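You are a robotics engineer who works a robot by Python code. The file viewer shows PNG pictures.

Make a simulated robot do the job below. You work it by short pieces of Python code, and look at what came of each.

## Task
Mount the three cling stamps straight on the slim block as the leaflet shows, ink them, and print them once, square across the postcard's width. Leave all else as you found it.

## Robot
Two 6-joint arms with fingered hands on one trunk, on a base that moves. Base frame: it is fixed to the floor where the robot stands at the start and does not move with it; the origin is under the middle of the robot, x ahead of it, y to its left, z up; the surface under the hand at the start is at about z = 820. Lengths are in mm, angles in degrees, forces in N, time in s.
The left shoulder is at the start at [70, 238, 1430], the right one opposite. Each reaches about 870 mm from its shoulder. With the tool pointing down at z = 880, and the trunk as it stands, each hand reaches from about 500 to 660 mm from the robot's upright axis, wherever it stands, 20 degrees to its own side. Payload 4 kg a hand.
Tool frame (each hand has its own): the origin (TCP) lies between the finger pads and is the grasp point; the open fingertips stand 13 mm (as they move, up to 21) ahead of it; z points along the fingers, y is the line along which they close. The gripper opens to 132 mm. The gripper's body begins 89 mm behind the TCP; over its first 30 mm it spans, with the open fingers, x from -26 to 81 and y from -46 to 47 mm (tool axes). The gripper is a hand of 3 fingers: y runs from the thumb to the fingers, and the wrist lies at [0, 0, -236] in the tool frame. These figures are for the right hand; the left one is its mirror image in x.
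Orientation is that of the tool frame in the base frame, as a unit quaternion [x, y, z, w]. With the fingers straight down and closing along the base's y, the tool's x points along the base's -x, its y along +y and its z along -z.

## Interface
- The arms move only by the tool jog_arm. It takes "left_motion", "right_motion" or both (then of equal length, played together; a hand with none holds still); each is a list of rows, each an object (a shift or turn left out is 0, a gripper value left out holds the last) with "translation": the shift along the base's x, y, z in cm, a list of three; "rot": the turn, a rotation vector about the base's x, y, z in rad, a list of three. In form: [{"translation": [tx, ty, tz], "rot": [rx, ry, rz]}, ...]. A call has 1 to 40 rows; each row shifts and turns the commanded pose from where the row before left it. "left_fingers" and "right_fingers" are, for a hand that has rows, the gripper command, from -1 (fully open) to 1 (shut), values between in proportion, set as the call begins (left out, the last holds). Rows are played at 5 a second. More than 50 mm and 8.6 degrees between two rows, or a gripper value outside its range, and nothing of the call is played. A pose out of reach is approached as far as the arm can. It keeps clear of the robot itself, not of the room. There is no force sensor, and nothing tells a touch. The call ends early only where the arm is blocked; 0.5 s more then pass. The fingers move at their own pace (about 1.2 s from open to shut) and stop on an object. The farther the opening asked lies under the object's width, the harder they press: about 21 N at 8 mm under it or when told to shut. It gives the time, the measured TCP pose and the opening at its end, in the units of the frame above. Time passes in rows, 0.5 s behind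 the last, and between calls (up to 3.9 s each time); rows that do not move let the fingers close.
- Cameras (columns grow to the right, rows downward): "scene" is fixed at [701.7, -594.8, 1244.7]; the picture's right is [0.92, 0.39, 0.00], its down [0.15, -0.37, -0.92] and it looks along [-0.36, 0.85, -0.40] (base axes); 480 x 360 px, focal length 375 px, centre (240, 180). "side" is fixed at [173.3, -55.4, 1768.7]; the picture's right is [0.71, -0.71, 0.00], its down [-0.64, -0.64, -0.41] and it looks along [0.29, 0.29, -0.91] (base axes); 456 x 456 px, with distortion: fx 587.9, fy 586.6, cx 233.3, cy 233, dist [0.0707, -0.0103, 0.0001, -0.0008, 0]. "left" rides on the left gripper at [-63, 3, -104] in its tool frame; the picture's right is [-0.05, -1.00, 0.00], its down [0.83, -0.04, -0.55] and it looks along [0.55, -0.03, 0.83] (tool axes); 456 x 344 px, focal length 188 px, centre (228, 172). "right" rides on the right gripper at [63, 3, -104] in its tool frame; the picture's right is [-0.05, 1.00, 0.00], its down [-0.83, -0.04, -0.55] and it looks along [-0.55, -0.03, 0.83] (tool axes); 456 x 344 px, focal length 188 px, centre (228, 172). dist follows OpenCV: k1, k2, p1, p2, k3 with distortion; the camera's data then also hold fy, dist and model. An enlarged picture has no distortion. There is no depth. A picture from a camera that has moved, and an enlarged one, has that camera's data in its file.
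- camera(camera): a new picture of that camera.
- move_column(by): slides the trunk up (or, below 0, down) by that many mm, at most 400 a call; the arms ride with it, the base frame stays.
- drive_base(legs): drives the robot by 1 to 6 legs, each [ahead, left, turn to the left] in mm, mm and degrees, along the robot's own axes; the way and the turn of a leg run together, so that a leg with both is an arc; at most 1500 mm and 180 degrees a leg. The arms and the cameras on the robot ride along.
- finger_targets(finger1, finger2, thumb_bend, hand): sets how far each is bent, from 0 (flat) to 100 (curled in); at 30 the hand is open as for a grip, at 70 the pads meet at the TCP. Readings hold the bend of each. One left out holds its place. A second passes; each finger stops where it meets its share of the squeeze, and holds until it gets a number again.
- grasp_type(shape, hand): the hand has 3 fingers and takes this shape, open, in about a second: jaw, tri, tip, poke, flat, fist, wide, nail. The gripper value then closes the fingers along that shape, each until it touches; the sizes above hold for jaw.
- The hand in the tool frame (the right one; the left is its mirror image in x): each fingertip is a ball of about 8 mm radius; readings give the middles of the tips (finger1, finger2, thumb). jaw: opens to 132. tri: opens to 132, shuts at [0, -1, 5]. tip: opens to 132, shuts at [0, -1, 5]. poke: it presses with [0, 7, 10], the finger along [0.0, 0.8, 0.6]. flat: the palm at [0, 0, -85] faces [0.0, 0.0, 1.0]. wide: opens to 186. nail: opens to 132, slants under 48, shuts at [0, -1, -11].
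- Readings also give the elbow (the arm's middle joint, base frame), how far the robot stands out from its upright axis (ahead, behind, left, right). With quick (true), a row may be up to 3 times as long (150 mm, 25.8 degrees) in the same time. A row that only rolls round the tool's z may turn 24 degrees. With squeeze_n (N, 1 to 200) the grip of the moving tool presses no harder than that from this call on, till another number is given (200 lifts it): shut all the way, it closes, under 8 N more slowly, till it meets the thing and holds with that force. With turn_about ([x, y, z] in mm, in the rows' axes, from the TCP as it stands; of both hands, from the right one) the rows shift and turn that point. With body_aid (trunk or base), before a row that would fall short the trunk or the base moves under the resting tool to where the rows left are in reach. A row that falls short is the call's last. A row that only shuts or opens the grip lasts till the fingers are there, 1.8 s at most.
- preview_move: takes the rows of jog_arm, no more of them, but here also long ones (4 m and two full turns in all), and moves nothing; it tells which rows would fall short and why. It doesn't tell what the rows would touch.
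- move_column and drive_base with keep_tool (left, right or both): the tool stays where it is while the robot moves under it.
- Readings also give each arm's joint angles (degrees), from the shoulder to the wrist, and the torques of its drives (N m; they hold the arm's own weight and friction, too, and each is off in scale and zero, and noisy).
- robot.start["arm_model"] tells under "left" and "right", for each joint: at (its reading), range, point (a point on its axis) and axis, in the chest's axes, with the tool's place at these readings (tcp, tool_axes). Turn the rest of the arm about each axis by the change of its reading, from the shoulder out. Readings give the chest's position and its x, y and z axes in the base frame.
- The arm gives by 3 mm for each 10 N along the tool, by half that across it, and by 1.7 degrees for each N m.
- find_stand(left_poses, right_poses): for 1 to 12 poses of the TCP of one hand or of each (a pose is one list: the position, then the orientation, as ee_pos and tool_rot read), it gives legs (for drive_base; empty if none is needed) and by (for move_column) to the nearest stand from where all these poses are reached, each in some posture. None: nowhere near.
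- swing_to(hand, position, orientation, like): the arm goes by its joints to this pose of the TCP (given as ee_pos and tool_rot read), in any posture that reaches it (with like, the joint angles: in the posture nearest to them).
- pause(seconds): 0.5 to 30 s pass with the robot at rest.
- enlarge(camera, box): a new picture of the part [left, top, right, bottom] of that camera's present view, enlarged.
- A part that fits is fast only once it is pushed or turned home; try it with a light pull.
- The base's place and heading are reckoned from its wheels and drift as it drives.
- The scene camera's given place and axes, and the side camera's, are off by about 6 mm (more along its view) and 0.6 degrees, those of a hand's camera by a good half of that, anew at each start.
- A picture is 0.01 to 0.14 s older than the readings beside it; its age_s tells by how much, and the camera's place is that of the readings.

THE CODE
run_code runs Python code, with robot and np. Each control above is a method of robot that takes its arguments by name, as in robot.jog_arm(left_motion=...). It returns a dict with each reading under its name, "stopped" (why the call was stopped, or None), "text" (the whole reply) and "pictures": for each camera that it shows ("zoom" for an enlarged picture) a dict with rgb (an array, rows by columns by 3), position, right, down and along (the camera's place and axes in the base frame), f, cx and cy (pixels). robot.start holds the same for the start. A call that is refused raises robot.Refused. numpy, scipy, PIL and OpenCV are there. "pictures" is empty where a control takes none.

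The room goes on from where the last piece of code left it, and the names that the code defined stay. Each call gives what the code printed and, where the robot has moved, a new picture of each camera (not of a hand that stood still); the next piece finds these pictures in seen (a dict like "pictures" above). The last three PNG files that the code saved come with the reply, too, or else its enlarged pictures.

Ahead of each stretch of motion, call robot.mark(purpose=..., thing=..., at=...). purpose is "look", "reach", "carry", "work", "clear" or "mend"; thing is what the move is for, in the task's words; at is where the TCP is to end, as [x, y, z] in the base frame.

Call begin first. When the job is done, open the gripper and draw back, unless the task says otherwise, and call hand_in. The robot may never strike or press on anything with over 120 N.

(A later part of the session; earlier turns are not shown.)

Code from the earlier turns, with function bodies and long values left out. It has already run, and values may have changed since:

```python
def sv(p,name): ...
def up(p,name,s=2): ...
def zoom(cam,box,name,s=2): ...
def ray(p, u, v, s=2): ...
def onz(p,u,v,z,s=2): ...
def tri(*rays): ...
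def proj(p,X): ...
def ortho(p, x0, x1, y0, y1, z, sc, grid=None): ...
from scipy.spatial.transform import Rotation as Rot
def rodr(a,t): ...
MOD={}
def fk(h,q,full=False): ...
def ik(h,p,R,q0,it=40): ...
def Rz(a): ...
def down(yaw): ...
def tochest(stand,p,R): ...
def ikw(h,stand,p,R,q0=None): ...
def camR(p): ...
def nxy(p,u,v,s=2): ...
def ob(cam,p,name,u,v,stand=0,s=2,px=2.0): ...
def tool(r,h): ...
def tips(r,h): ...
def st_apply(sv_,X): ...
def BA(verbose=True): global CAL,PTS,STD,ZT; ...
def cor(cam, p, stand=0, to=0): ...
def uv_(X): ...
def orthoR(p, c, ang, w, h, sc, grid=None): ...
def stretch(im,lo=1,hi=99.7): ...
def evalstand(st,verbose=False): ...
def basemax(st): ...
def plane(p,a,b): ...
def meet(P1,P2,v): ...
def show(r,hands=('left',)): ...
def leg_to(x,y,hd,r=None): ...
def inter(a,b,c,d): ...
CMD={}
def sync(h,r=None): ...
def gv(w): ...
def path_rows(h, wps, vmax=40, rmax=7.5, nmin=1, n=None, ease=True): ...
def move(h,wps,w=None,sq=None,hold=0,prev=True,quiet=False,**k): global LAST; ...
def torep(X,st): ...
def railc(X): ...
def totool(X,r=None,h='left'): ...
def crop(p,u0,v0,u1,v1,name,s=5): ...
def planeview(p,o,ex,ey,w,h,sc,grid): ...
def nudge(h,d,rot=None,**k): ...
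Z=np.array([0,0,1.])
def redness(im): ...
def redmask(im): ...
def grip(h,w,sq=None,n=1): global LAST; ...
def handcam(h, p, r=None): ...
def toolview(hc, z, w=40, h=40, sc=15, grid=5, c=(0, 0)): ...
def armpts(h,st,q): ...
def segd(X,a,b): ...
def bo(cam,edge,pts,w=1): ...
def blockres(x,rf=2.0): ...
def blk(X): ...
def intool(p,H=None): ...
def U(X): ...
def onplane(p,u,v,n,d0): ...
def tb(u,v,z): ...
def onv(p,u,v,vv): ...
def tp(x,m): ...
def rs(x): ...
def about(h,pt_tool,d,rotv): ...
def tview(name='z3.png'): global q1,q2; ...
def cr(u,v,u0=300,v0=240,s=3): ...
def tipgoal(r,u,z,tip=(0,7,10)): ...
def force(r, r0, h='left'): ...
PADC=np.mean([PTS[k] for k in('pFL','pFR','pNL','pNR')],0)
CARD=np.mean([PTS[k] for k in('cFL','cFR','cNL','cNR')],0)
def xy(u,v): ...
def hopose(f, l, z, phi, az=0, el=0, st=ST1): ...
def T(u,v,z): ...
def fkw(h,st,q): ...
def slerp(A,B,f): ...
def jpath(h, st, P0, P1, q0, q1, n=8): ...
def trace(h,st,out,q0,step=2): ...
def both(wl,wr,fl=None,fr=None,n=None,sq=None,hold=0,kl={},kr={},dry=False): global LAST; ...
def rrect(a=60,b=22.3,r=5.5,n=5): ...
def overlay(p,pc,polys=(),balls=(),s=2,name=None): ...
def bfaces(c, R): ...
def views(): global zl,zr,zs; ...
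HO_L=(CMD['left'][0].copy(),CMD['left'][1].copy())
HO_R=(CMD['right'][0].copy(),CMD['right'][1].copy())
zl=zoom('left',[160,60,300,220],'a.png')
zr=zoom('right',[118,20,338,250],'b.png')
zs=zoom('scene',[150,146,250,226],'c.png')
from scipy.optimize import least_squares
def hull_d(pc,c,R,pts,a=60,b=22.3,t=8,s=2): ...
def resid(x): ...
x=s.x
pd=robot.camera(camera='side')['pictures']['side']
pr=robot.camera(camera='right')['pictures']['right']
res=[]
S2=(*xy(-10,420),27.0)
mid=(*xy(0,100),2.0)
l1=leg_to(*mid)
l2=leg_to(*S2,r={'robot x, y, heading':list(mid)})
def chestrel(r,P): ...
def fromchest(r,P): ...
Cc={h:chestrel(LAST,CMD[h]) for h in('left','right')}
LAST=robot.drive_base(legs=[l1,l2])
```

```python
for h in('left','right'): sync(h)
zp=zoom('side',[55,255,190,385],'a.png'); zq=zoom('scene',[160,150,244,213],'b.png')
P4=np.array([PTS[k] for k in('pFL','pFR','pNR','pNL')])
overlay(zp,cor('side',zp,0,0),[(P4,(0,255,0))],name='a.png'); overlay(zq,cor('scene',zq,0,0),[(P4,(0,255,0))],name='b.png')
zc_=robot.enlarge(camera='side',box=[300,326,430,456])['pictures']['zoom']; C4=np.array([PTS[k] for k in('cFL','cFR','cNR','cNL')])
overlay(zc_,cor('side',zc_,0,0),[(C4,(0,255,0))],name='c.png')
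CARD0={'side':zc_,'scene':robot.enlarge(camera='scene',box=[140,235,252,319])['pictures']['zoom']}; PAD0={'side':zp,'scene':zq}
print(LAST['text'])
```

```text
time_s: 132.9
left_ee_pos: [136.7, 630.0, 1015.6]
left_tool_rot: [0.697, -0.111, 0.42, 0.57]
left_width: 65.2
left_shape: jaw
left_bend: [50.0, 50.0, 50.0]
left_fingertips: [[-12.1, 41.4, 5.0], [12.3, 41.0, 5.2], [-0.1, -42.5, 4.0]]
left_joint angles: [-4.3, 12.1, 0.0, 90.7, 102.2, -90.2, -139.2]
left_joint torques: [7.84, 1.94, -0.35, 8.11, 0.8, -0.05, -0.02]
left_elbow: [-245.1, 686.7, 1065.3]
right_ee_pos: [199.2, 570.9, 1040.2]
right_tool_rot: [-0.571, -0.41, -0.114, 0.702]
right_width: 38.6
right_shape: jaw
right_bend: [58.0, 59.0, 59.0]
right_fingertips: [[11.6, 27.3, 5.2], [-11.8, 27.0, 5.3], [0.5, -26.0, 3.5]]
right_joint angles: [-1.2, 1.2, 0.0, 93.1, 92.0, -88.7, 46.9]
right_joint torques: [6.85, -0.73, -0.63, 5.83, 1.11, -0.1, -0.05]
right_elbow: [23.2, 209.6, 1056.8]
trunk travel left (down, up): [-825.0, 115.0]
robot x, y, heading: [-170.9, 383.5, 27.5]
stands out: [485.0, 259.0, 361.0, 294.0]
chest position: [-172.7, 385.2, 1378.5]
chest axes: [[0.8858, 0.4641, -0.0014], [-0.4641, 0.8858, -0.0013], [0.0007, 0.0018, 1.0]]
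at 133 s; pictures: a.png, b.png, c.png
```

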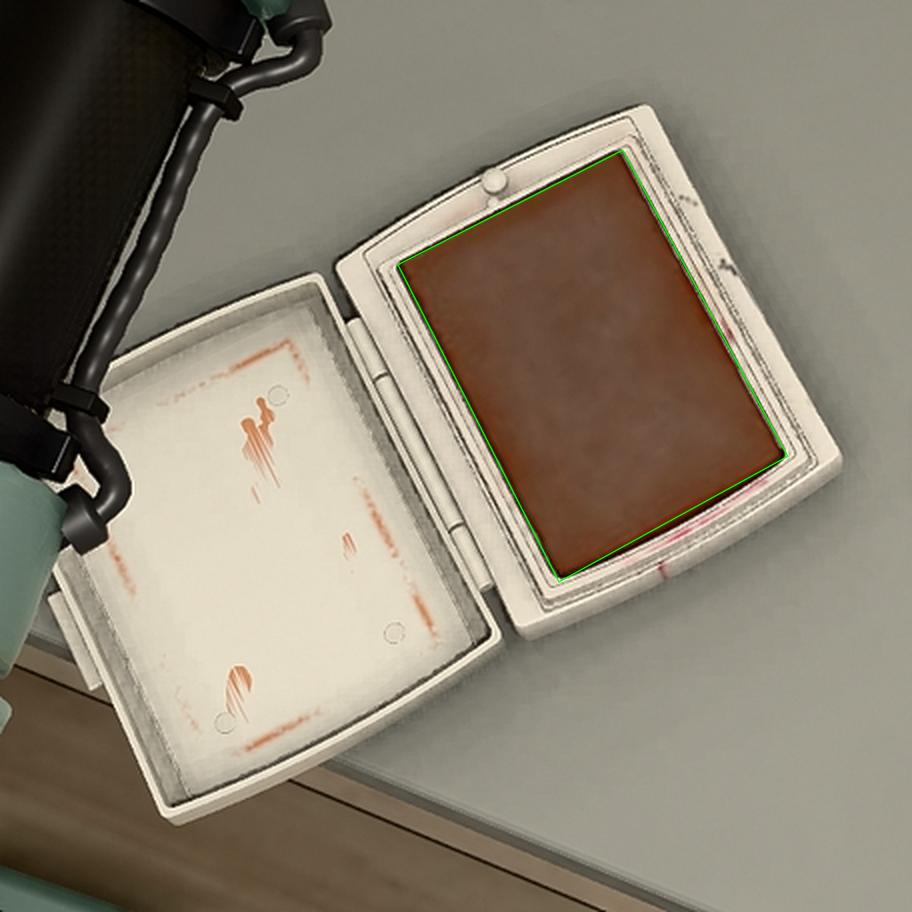

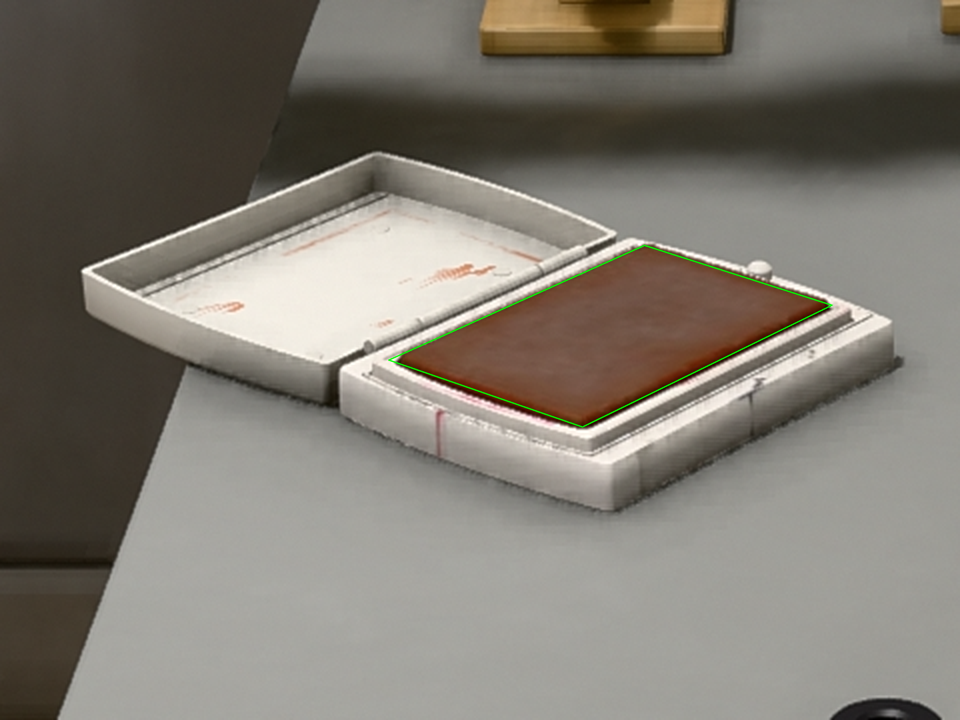

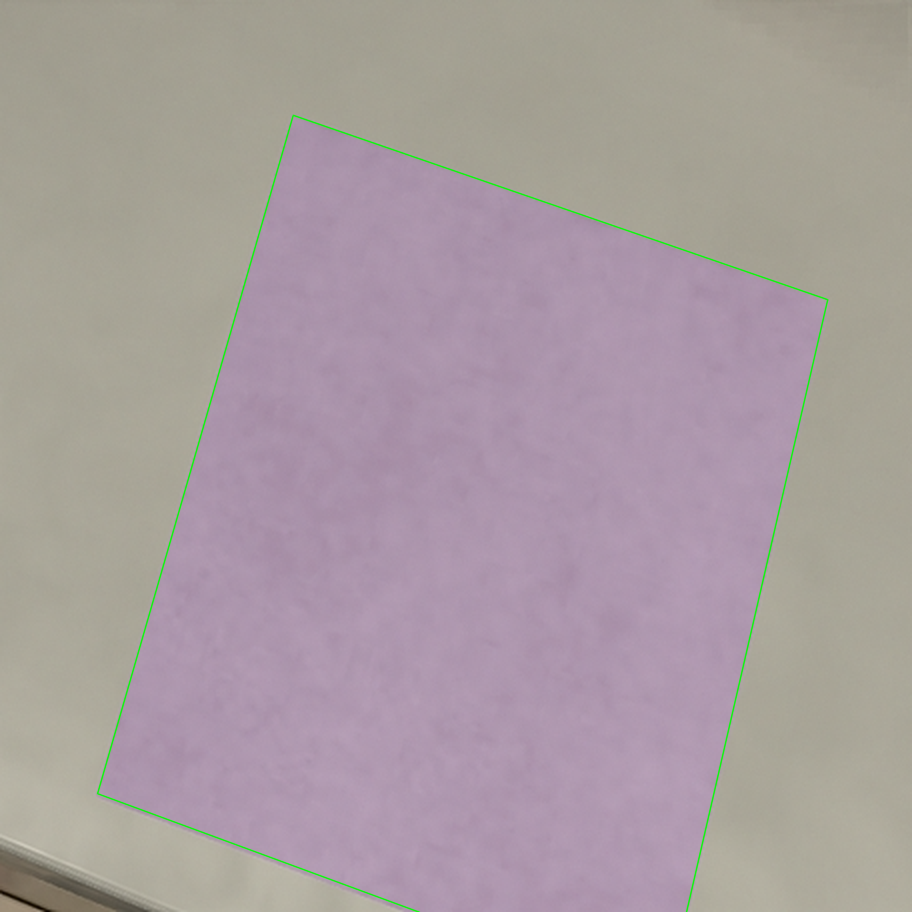

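```python
a=cor('side',zp,0,0); b=cor('scene',zq,0,0)
pl_=np.array([np.cos(np.radians(74.4)),np.sin(np.radians(74.4)),0]); pw_=np.array([pl_[1],-pl_[0],0])
def padc(X): d=X-PADC; return np.round([d@pl_,d@pw_,X[2]],1)
for nm,s_,c_ in (('pin',(494,180),(760,266)),('lid corner',(492,628),(332,365)),('lid far corner',(320,276),(613,233)),('hinge end',(485,583),(370,345)),('rim corner',(812,463),(590,437)),('case corner',(840,460),(610,460)),('felt corner',(785,455),(584,424))):
    X,e=tri(ray(a,*s_),ray(b,*c_)); print(nm,padc(X),np.round(e,1))
print([padc(p) for p in P4])
ST2=(*LAST['robot x, y, heading'],1378.5); ST2=(ST2[0]-6.5,ST2[1],ST2[2],ST2[3])
qR=np.array(LAST['right_joint angles']); print(fkw('right',ST2,qR)[0]-tool(LAST,'right')[0])
RBt=Rot.from_rotvec(np.radians([1.5,0.9,0.6])).as_matrix()   # block axes in the right tool
FACE=np.array([0.3,1.0,14.5])    # middle of the stamps' face plane in the right tool
def facepose(X,yaw):
    R=down(yaw)@RBt.T; return np.array(X,float)-R@FACE,R
PH=facepose(PADC+[0,0,45]+10*pl_,-105.6)
qP,e,m=ikw('right',ST2,*PH,np.array([-12,21,0,118,21,-104,53.])); print(qP,e,m, PH[1][:,0])
WP=jpath('right',ST2,CMD['right'],PH,qR,qP,8)
rows,out=path_rows('right',WP,vmax=28,rmax=6); trace('right',ST2,out,qR)
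```

```text
pin [ 54.2  -0.4 837.9] [0.3 0.3]
lid corner [-46.1 -49.3 832.4] [0. 0.]
lid far corner [ 53.4 -48.7 834.9] [0. 0.]
hinge end [-36.3 -46.1 835.2] [0.1 0.1]
rim corner [-48.7  35.6 838.7] [0.8 0.8]
case corner [-50.   42.3 835.2] [1.2 1.2]
felt corner [-44.3  30.5 839.1] [0.3 0.3]
[array([ 45.1,  30.5, 838.8]), array([-44.9,  30.7, 838.8]), array([-45.6, -30.5, 838.9]), array([ 45.3, -30.7, 838.8])]
[-2.24 -2.4   2.55]
[ -13.17   21.84    0.    119.63   20.17 -104.36   53.  ] 0.00023066407880617843 10.637561376327625 [ 0.26  0.97 -0.02]
0 tcp [ 406.  448. 1040.] wr [ 420.  213. 1037.] cam [ 459.  347. 1081.] el [ 105.  187. 1058.] tilt 91 [ -0.   1.   0.  92.  92. -89.  47.] 0.0 24
2 tcp [ 398.  439. 1020.] wr [ 416.  205. 1043.] cam [ 452.  344. 1073.] el [ 101.  180. 1058.] tilt 84 [ -1.   2.   0.  94.  87. -90.  47.] 0.0 25
4 tcp [387. 416. 985.] wr [ 410.  192. 1053.] cam [ 441.  334. 1056.] el [  94.  165. 1059.] tilt 73 [ -3.   5.   0.  97.  78. -92.  48.] 0.0 23
6 tcp [377. 386. 953.] wr [ 401.  180. 1064.] cam [ 430.  321. 1040.] el [  86.  151. 1060.] tilt 62 [ -4.   7.   0. 101.  69. -94.  49.] 0.0 21
8 tcp [369. 350. 925.] wr [ 394.  170. 1076.] cam [ 421.  304. 1025.] el [  79.  136. 1062.] tilt 50 [ -6.  10.   0. 104.  60. -96.  49.] 0.0 19
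10 tcp [363. 308. 904.] wr [ 385.  161. 1088.] cam [ 414.  283. 1012.] el [  72.  121. 1065.] tilt 39 [ -8.  12.   0. 107.  52. -98.  50.] 0.0 17
12 tcp [359. 261. 891.] wr [ 376.  154. 1100.] cam [ 407.  258. 1003.] el [  65.  107. 1068.] tilt 27 [ -9.  15.   0. 111.  43. -99.  51.] 0.0 16
14 tcp [357. 212. 888.] wr [ 367.  148. 1115.] cam [402. 231. 999.] el [  58.   92. 1073.] tilt 16 [ -11.   18.    0.  114.   34. -101.   52.] 0.0 14
16 tcp [356. 162. 891.] wr [ 358.  144. 1126.] cam [397. 202. 998.] el [  52.   77. 1079.] tilt 5 [ -12.   20.    0.  118.   25. -103.   53.] 0.0 12
18 tcp [355. 135. 898.] wr [ 353.  142. 1134.] cam [ 395.  186. 1001.] el [  49.   69. 1082.] tilt 2 [ -13.   22.    0.  120.   20. -104.   53.] 0.0 11
min margin 10.63767703270642
at 133 s; pictures: none, as the robot has not moved
```

```python
zw=zoom('scene',[180,105,280,180],'a.png'); b=cor('scene',zw,0,0)
for px in((215,462),(430,462)): print(np.round(uv_(onz(b,*px,822))))
```

```text
[295. 385. 822.]
[371. 385. 822.]
at 133 s; pictures: a.png
```

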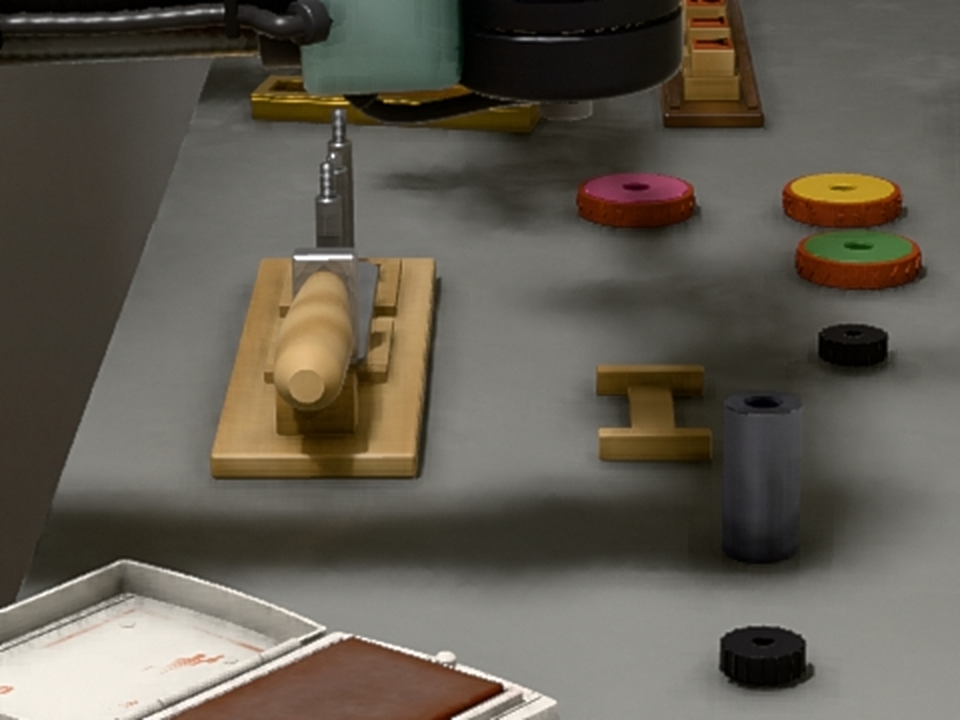

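```python
PH=facepose(PADC+[0,0,45]+12*pl_,-105.6)
WP=jpath('right',ST2,CMD['right'],PH,qR,qP,8)
WP=[(p+[0,0,28*np.sin(np.pi*(i+1)/8)],R) for i,(p,R) in enumerate(WP)]
robot.mark(purpose='carry',thing='slim block with the stamps (to the ink pad)',at=PH[0].tolist())
move('right',WP,vmax=28,rmax=6)
zq=zoom('scene',[160,125,260,200],'a.png'); zp=zoom('side',[55,245,200,390],'b.png'); zr=zoom('right',[98,0,358,260],'c.png')
```

```text
t 137.4 stopped None base [-170.9, 383.5, 27.4] chest [-172.0, 383.7, 1378.0]
right [274.8 263.1 899.7] z-axis [0.019, -0.0181, -0.9997] yaw -104.69 w 38.6 jaw [59.0, 59.0, 59.0] tips [[11.6, 27.3, 5.2], [-11.8, 27.0, 5.3], [0.5, -26.0, 3.5]]
   q [-13.7, 22.1, 0.0, 120.5, 20.6, -104.3, 53.3] tq [4.29, 3.77, -0.72, 5.74, -0.14, -0.21, -0.06]
   meas-cmd [-0.31 -1.45  1.39] [0.22 0.12 0.3 ] rows 18
at 137 s; pictures: scene, right, side, a.png, b.png, c.png
```

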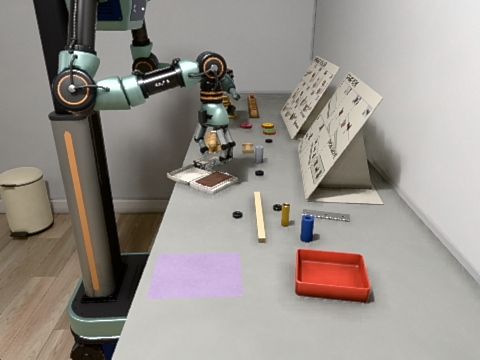

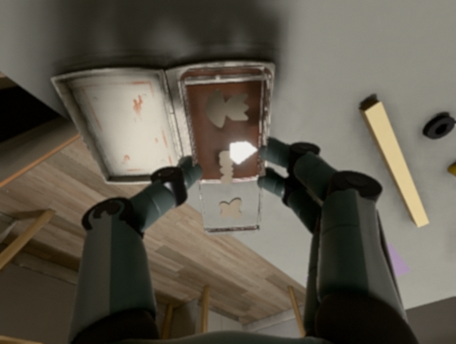

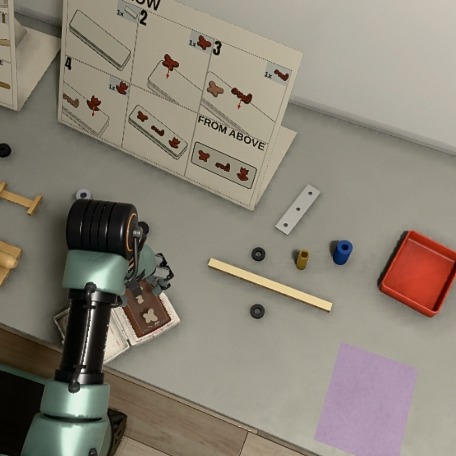

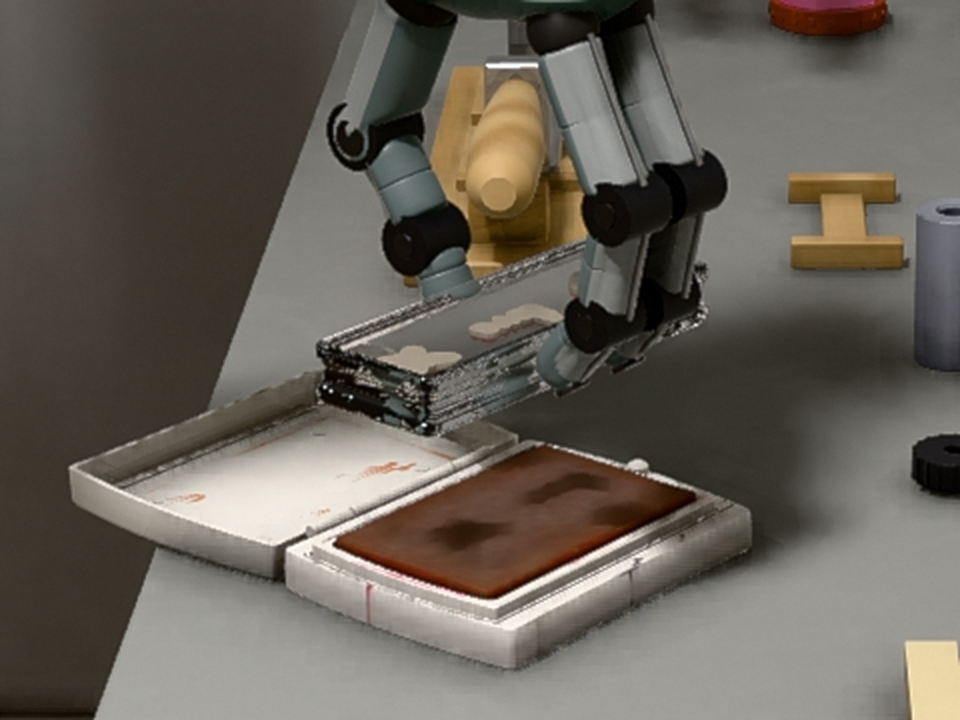

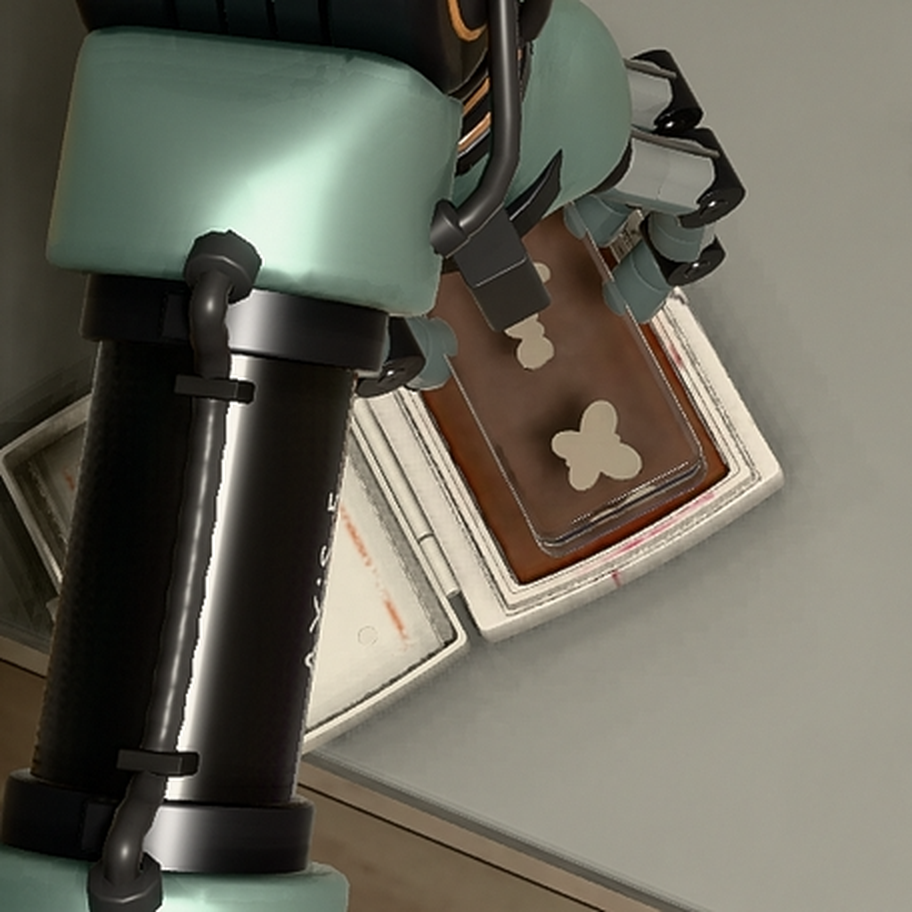

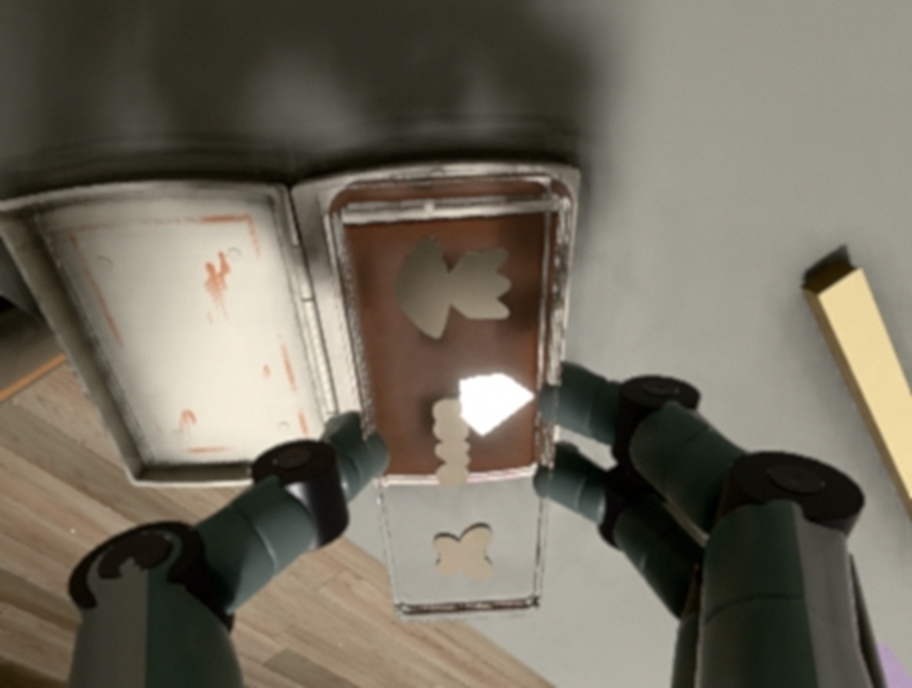

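```python
pR,RR=tool(LAST,'right'); BC=np.array([0.3,1.0,3.8])
c=pR+RR@BC; R=RR@RBt; bl=list(tips(LAST,'right'))
overlay(zq,cor('scene',zq,0,0),bfaces(c,R),bl,name='a.png'); overlay(zp,cor('side',zp,0,0),bfaces(c,R),bl,name='b.png')
STD[2]=np.zeros(3)
rl=np.array([PTS[k] for k in PTS if k.startswith('r')]) if any(k.startswith('r') for k in PTS) else None
print([k for k in PTS])
overlay(zr,cor('right',zr,2,2),bfaces(c,R)+[(P4,(0,255,255))],bl,name='c.png')
```

```text
['cFL', 'cFR', 'cNL', 'cNR', 'leaf', 'lf1', 'lf1b', 'lf2b', 'lth', 'lthb', 'pFL', 'pFR', 'pNL', 'pNR', 'rFL', 'rFLb', 'rFR', 'rFRb', 'rNL', 'rNLb', 'rNR', 'rNRb', 'rf1', 'rf2', 'rth', 'w1', 'w2']
at 137 s; pictures: a.png, b.png, c.png
```

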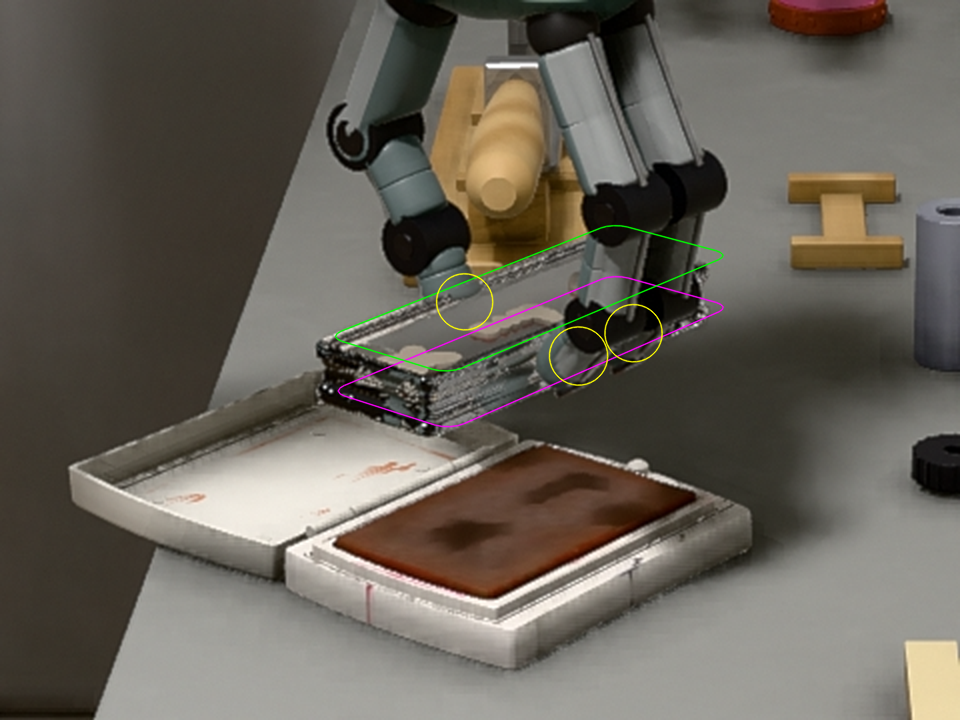

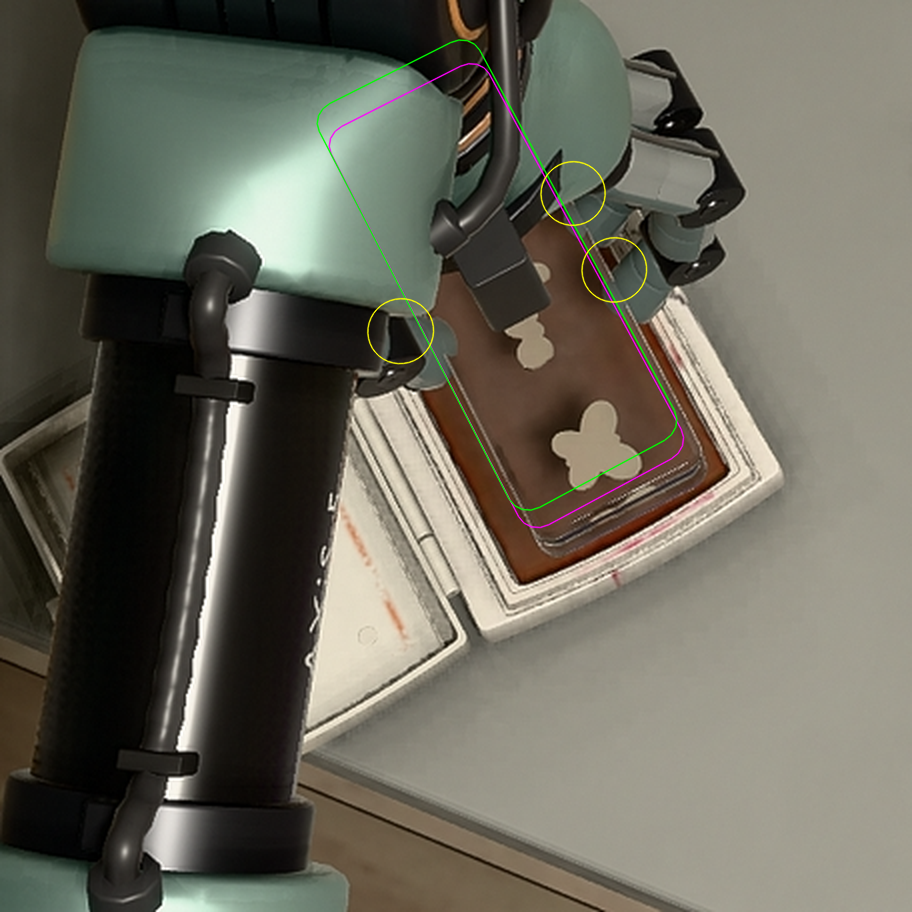

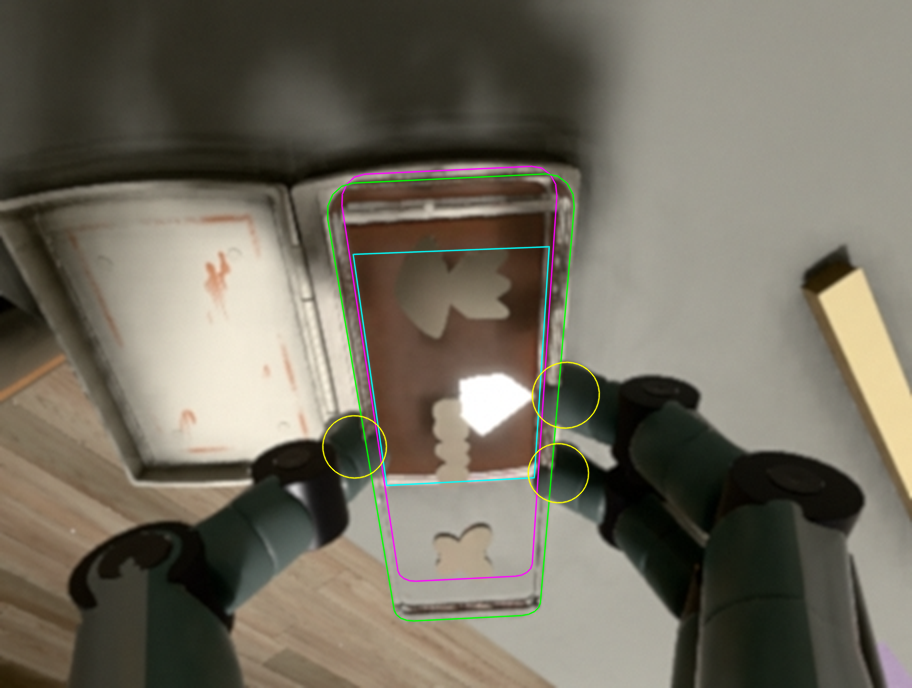

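```python
def fitblock(cams,picks,c0,R0_,prior=(20,20,20,3,3,3),dims=(60.2,22.0,7.7)):
    def resid(x):
        c=c0+x[:3]; R=R0_@Rot.from_rotvec(np.radians(x[3:6])).as_matrix(); r=[]
        for pc,pk in zip(cams,picks): r+=list(hull_d(pc,c,R,pk,*dims)/1.5)
        return np.r_[r,x/np.array(prior)]
    s=least_squares(resid,np.zeros(6)); x=s.x
    print('shift',np.round(x[:3],2),'rot (block axes)',np.round(x[3:],2),'sd',np.round(np.sqrt(np.diag(np.linalg.inv(s.jac.T@s.jac))),2)); print(np.round(s.fun[:-6],1))
    return c0+x[:3],R0_@Rot.from_rotvec(np.radians(x[3:6])).as_matrix()
cams=[cor('scene',zq,0,0),cor('side',zp,0,0)]
picks=[[(335,337),(570,244),(317,352),(320,392),(345,409),(412,434),(450,428),(520,399),(708,272),(707,312)],[(452,356),(500,466),(533,538),(588,223),(650,350),(702,455),(565,553),(688,491)]]
c2,R2=fitblock(cams,picks,c,R)
print(padc(c2),R2)
d=c2-c
overlay(zq,cams[0],bfaces(c2,R2),[b+d for b in bl],name='a.png'); overlay(zp,cams[1],bfaces(c2,R2),[b+d for b in bl],name='b.png')
```

```text
shift [ 0.2  -9.78  1.21] rot (block axes) [0.44 1.08 1.49] sd [0.19 0.24 0.24 0.62 0.29 0.29]
[ 0.3 -1.1 -0.8 -1.1 -0.7  0.2 -0.1  1.1 -2.6 -1.3 -1.8  1.2  2.4  1.4  0.1  0.8  0.1 -0.3]
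[  1.3   2.6 897.1] [[ 0.29  0.96 -0.  ]
 [ 0.96 -0.29  0.02]
 [ 0.02 -0.01 -1.  ]]
at 137 s; pictures: a.png, b.png
```

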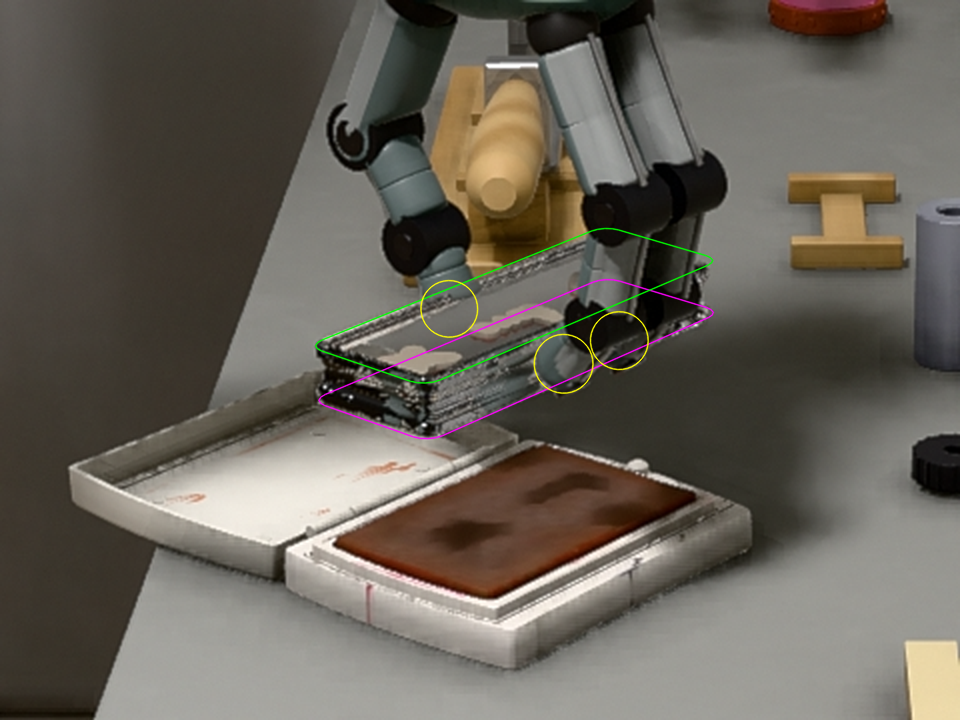

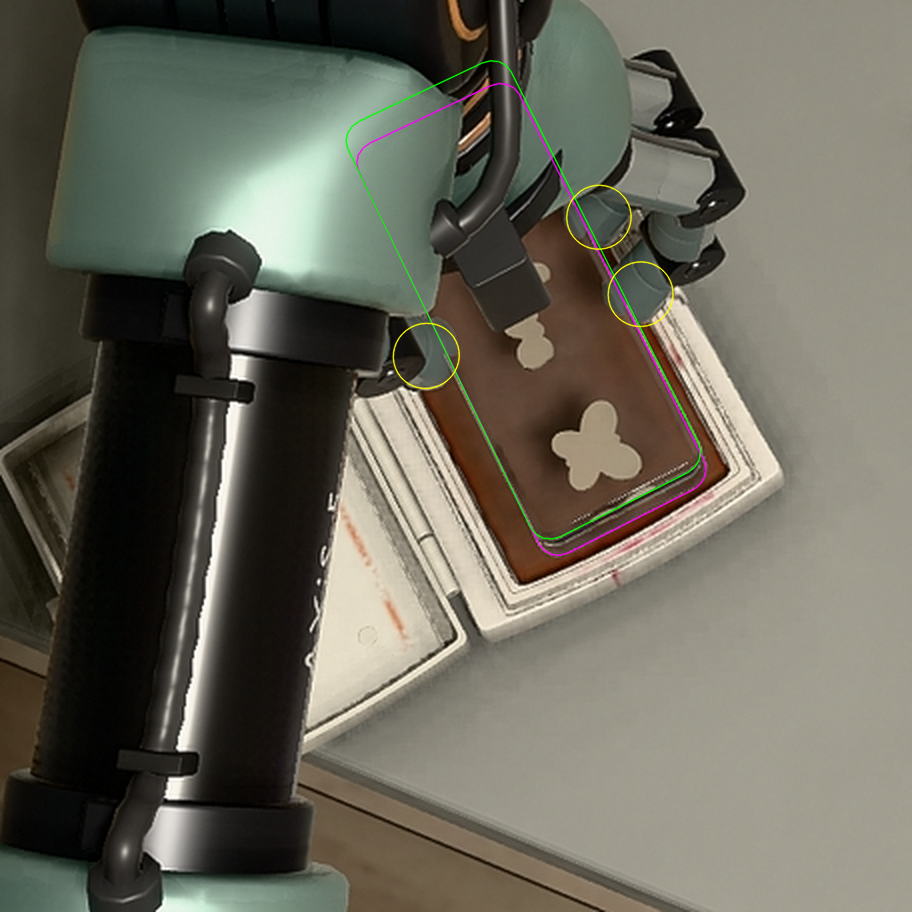

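```python
DR2=c2-c; R0=LAST
pc,Rcm=CMD['right']
rot=Rot.from_rotvec(np.radians(1.2)*Z).as_matrix()@rodr(R2[:,1],np.radians(-0.8))
Rn=rot@Rcm
print('levelled block axes',np.round(rot@R2,3))
cen=pc+Rcm@BC
D1=cen+10.7*pl_-2.6*pw_-47.6*Z-Rn@BC     # commanded TCP at first contact
RPAD=Rn
robot.mark(purpose='work',thing='ink the stamps on the ink pad',at=D1.tolist())
r1,o1=path_rows('right',[(D1+14*Z,Rn),(D1+4*Z,Rn)],vmax=12,ease=False)
rows=r1+[{'translation':[0,0,-d/10]} for d in (3,2,2,1.5,0)]
LAST=robot.jog_arm(right_motion=rows); CMD['right']=(D1-4.5*Z,Rn); show(LAST,('right',)); print(tool(LAST,'right')[0]-CMD['right'][0],force(LAST,R0,'right'))
zq=zoom('scene',[175,145,250,201],'a.png'); zp=zoom('side',[85,245,200,360],'b.png'); zr=zoom('right',[118,20,338,250],'c.png')
```

```text
levelled block axes [[ 0.27  0.96 -0.01]
 [ 0.96 -0.27  0.01]
 [ 0.01 -0.01 -1.  ]]
t 139.3 stopped None base [-170.9, 383.4, 27.4] chest [-172.8, 382.9, 1378.9]
right [275.4 273.8 853.9] z-axis [0.0228, -0.0355, -0.9991] yaw -103.78 w 38.6 jaw [59.0, 59.0, 59.0] tips [[12.3, 27.2, 3.3], [-11.6, 26.4, 3.9], [0.5, -26.0, 3.5]]
   q [-12.7, 14.6, 0.0, 112.2, 12.2, -98.8, 46.8] tq [1.17, 1.82, -0.67, 1.84, 0.53, 0.35, -0.05]
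[-0.1  -1.79  7.69] [-0.77 -3.16 14.93]
at 139 s; pictures: scene, right, side, a.png, b.png, c.png
```

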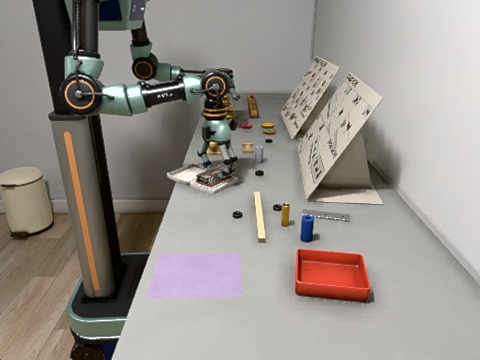

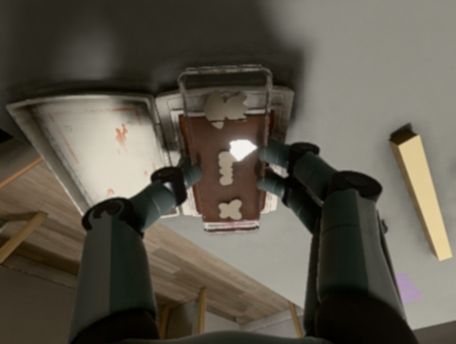

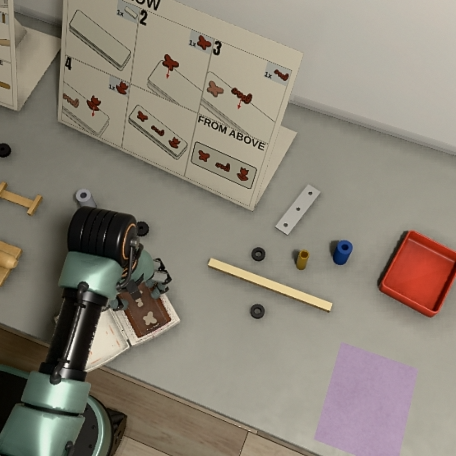

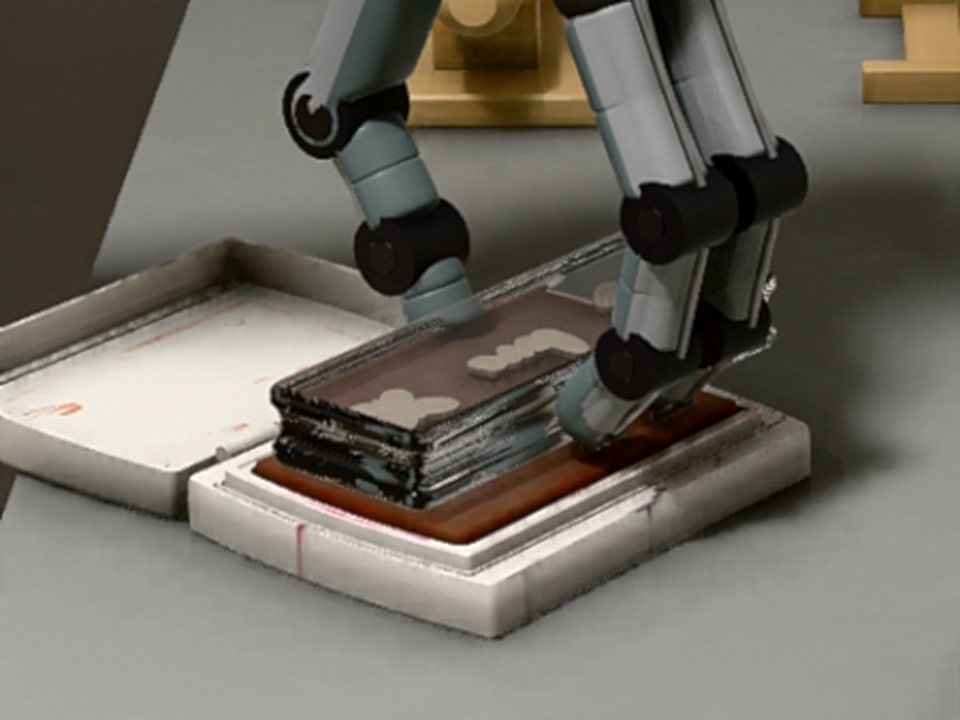

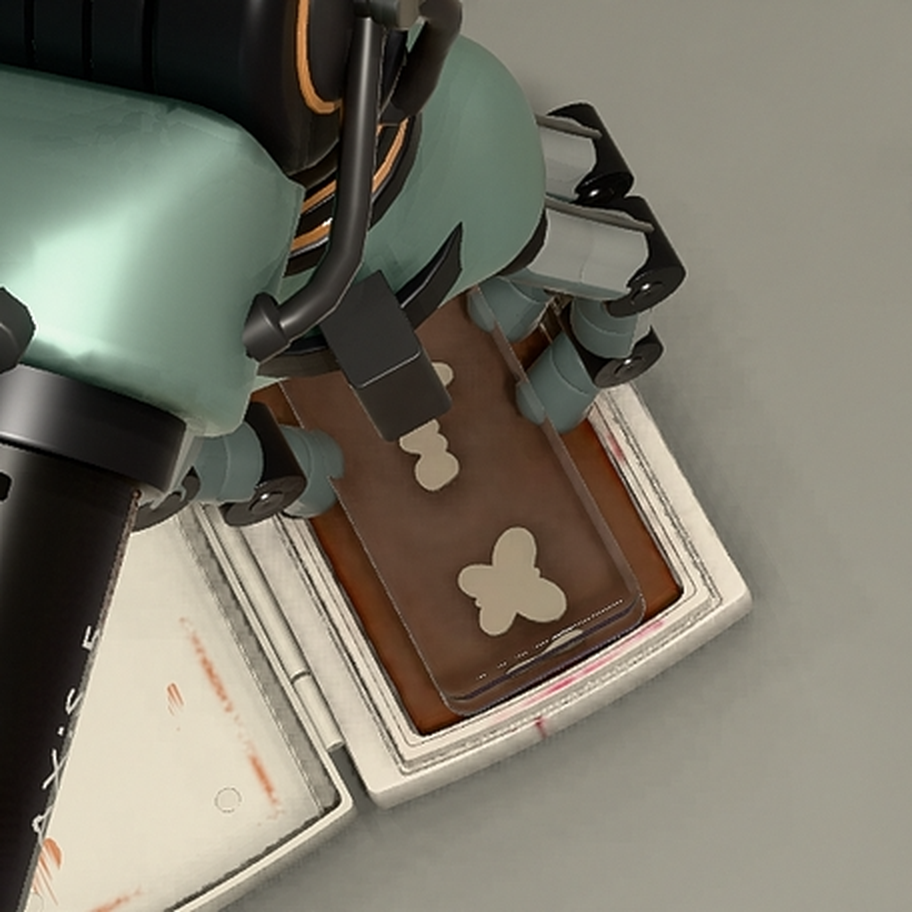

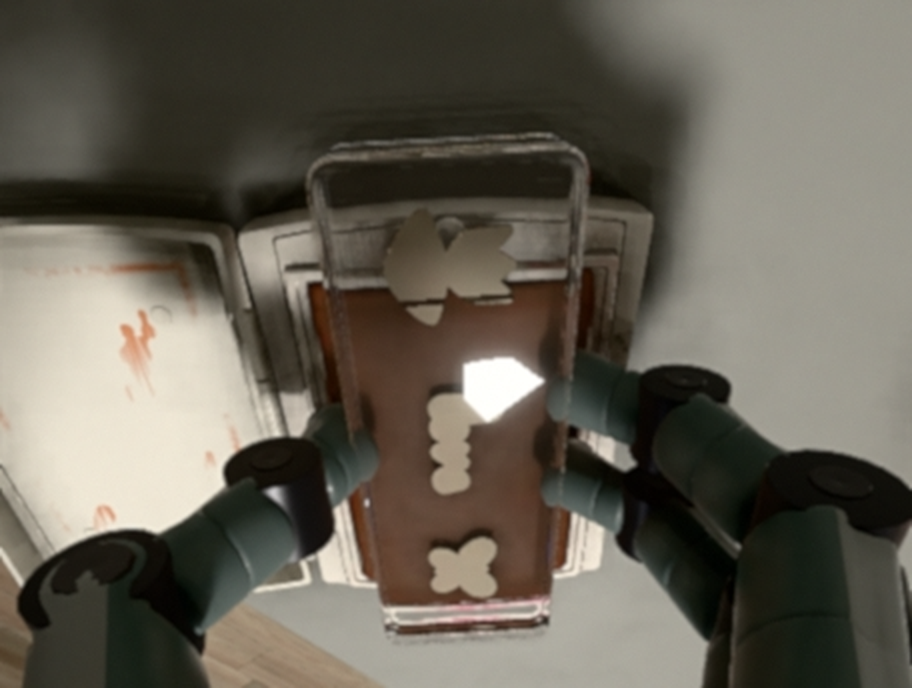

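```python
print(np.degrees(Rot.from_matrix(tool(LAST,'right')[1]@RPAD.T).as_rotvec())@RPAD)
DAB1=LAST
D2=D1-24*pl_
robot.mark(purpose='work',thing='ink the stamps on the ink pad',at=D2.tolist())
steps=[(0,2.5),(0,3),(0,4),(-3,4),(-9,1.5),(-9,-1.5),(-3,-3),(0,-3),(0,-2.5),(0,-2),(0,-2),(0,-1.5),(0,0)]
rows=[{'translation':((a*pl_+b*Z)/10).tolist()} for a,b in steps]
tot=np.sum([r['translation'] for r in rows],0)*10
LAST=robot.jog_arm(right_motion=rows); CMD['right']=(CMD['right'][0]+tot,RPAD); show(LAST,('right',)); print(tot,tool(LAST,'right')[0]-CMD['right'][0],force(LAST,R0,'right'))
print(np.degrees(Rot.from_matrix(tool(LAST,'right')[1]@RPAD.T).as_rotvec())@RPAD)
zq=zoom('scene',[170,145,245,201],'a.png'); zp=zoom('side',[85,245,200,360],'b.png'); zr=zoom('right',[118,20,338,250],'c.png')
```

```text
[-0.28  0.04  0.03]
t 142.2 stopped None base [-170.9, 383.4, 27.4] chest [-173.3, 382.8, 1378.9]
right [269.6 250.5 854.1] z-axis [0.0231, -0.0327, -0.9992] yaw -103.88 w 37.8 jaw [59.0, 60.0, 59.0] tips [[11.6, 25.8, 3.6], [-11.6, 26.4, 3.9], [0.1, -26.7, 4.0]]
   q [-16.1, 20.1, 0.0, 114.0, 17.2, -96.6, 49.4] tq [-0.37, 1.91, -0.63, 0.8, 0.58, 0.63, -0.06]
[ -6.45 -23.12  -0.5 ] [ 0.56 -1.97  8.39] [-1.46 -3.38 20.21]
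[-0.26  0.2   0.12]
at 142 s; pictures: scene, right, side, a.png, b.png, c.png
```

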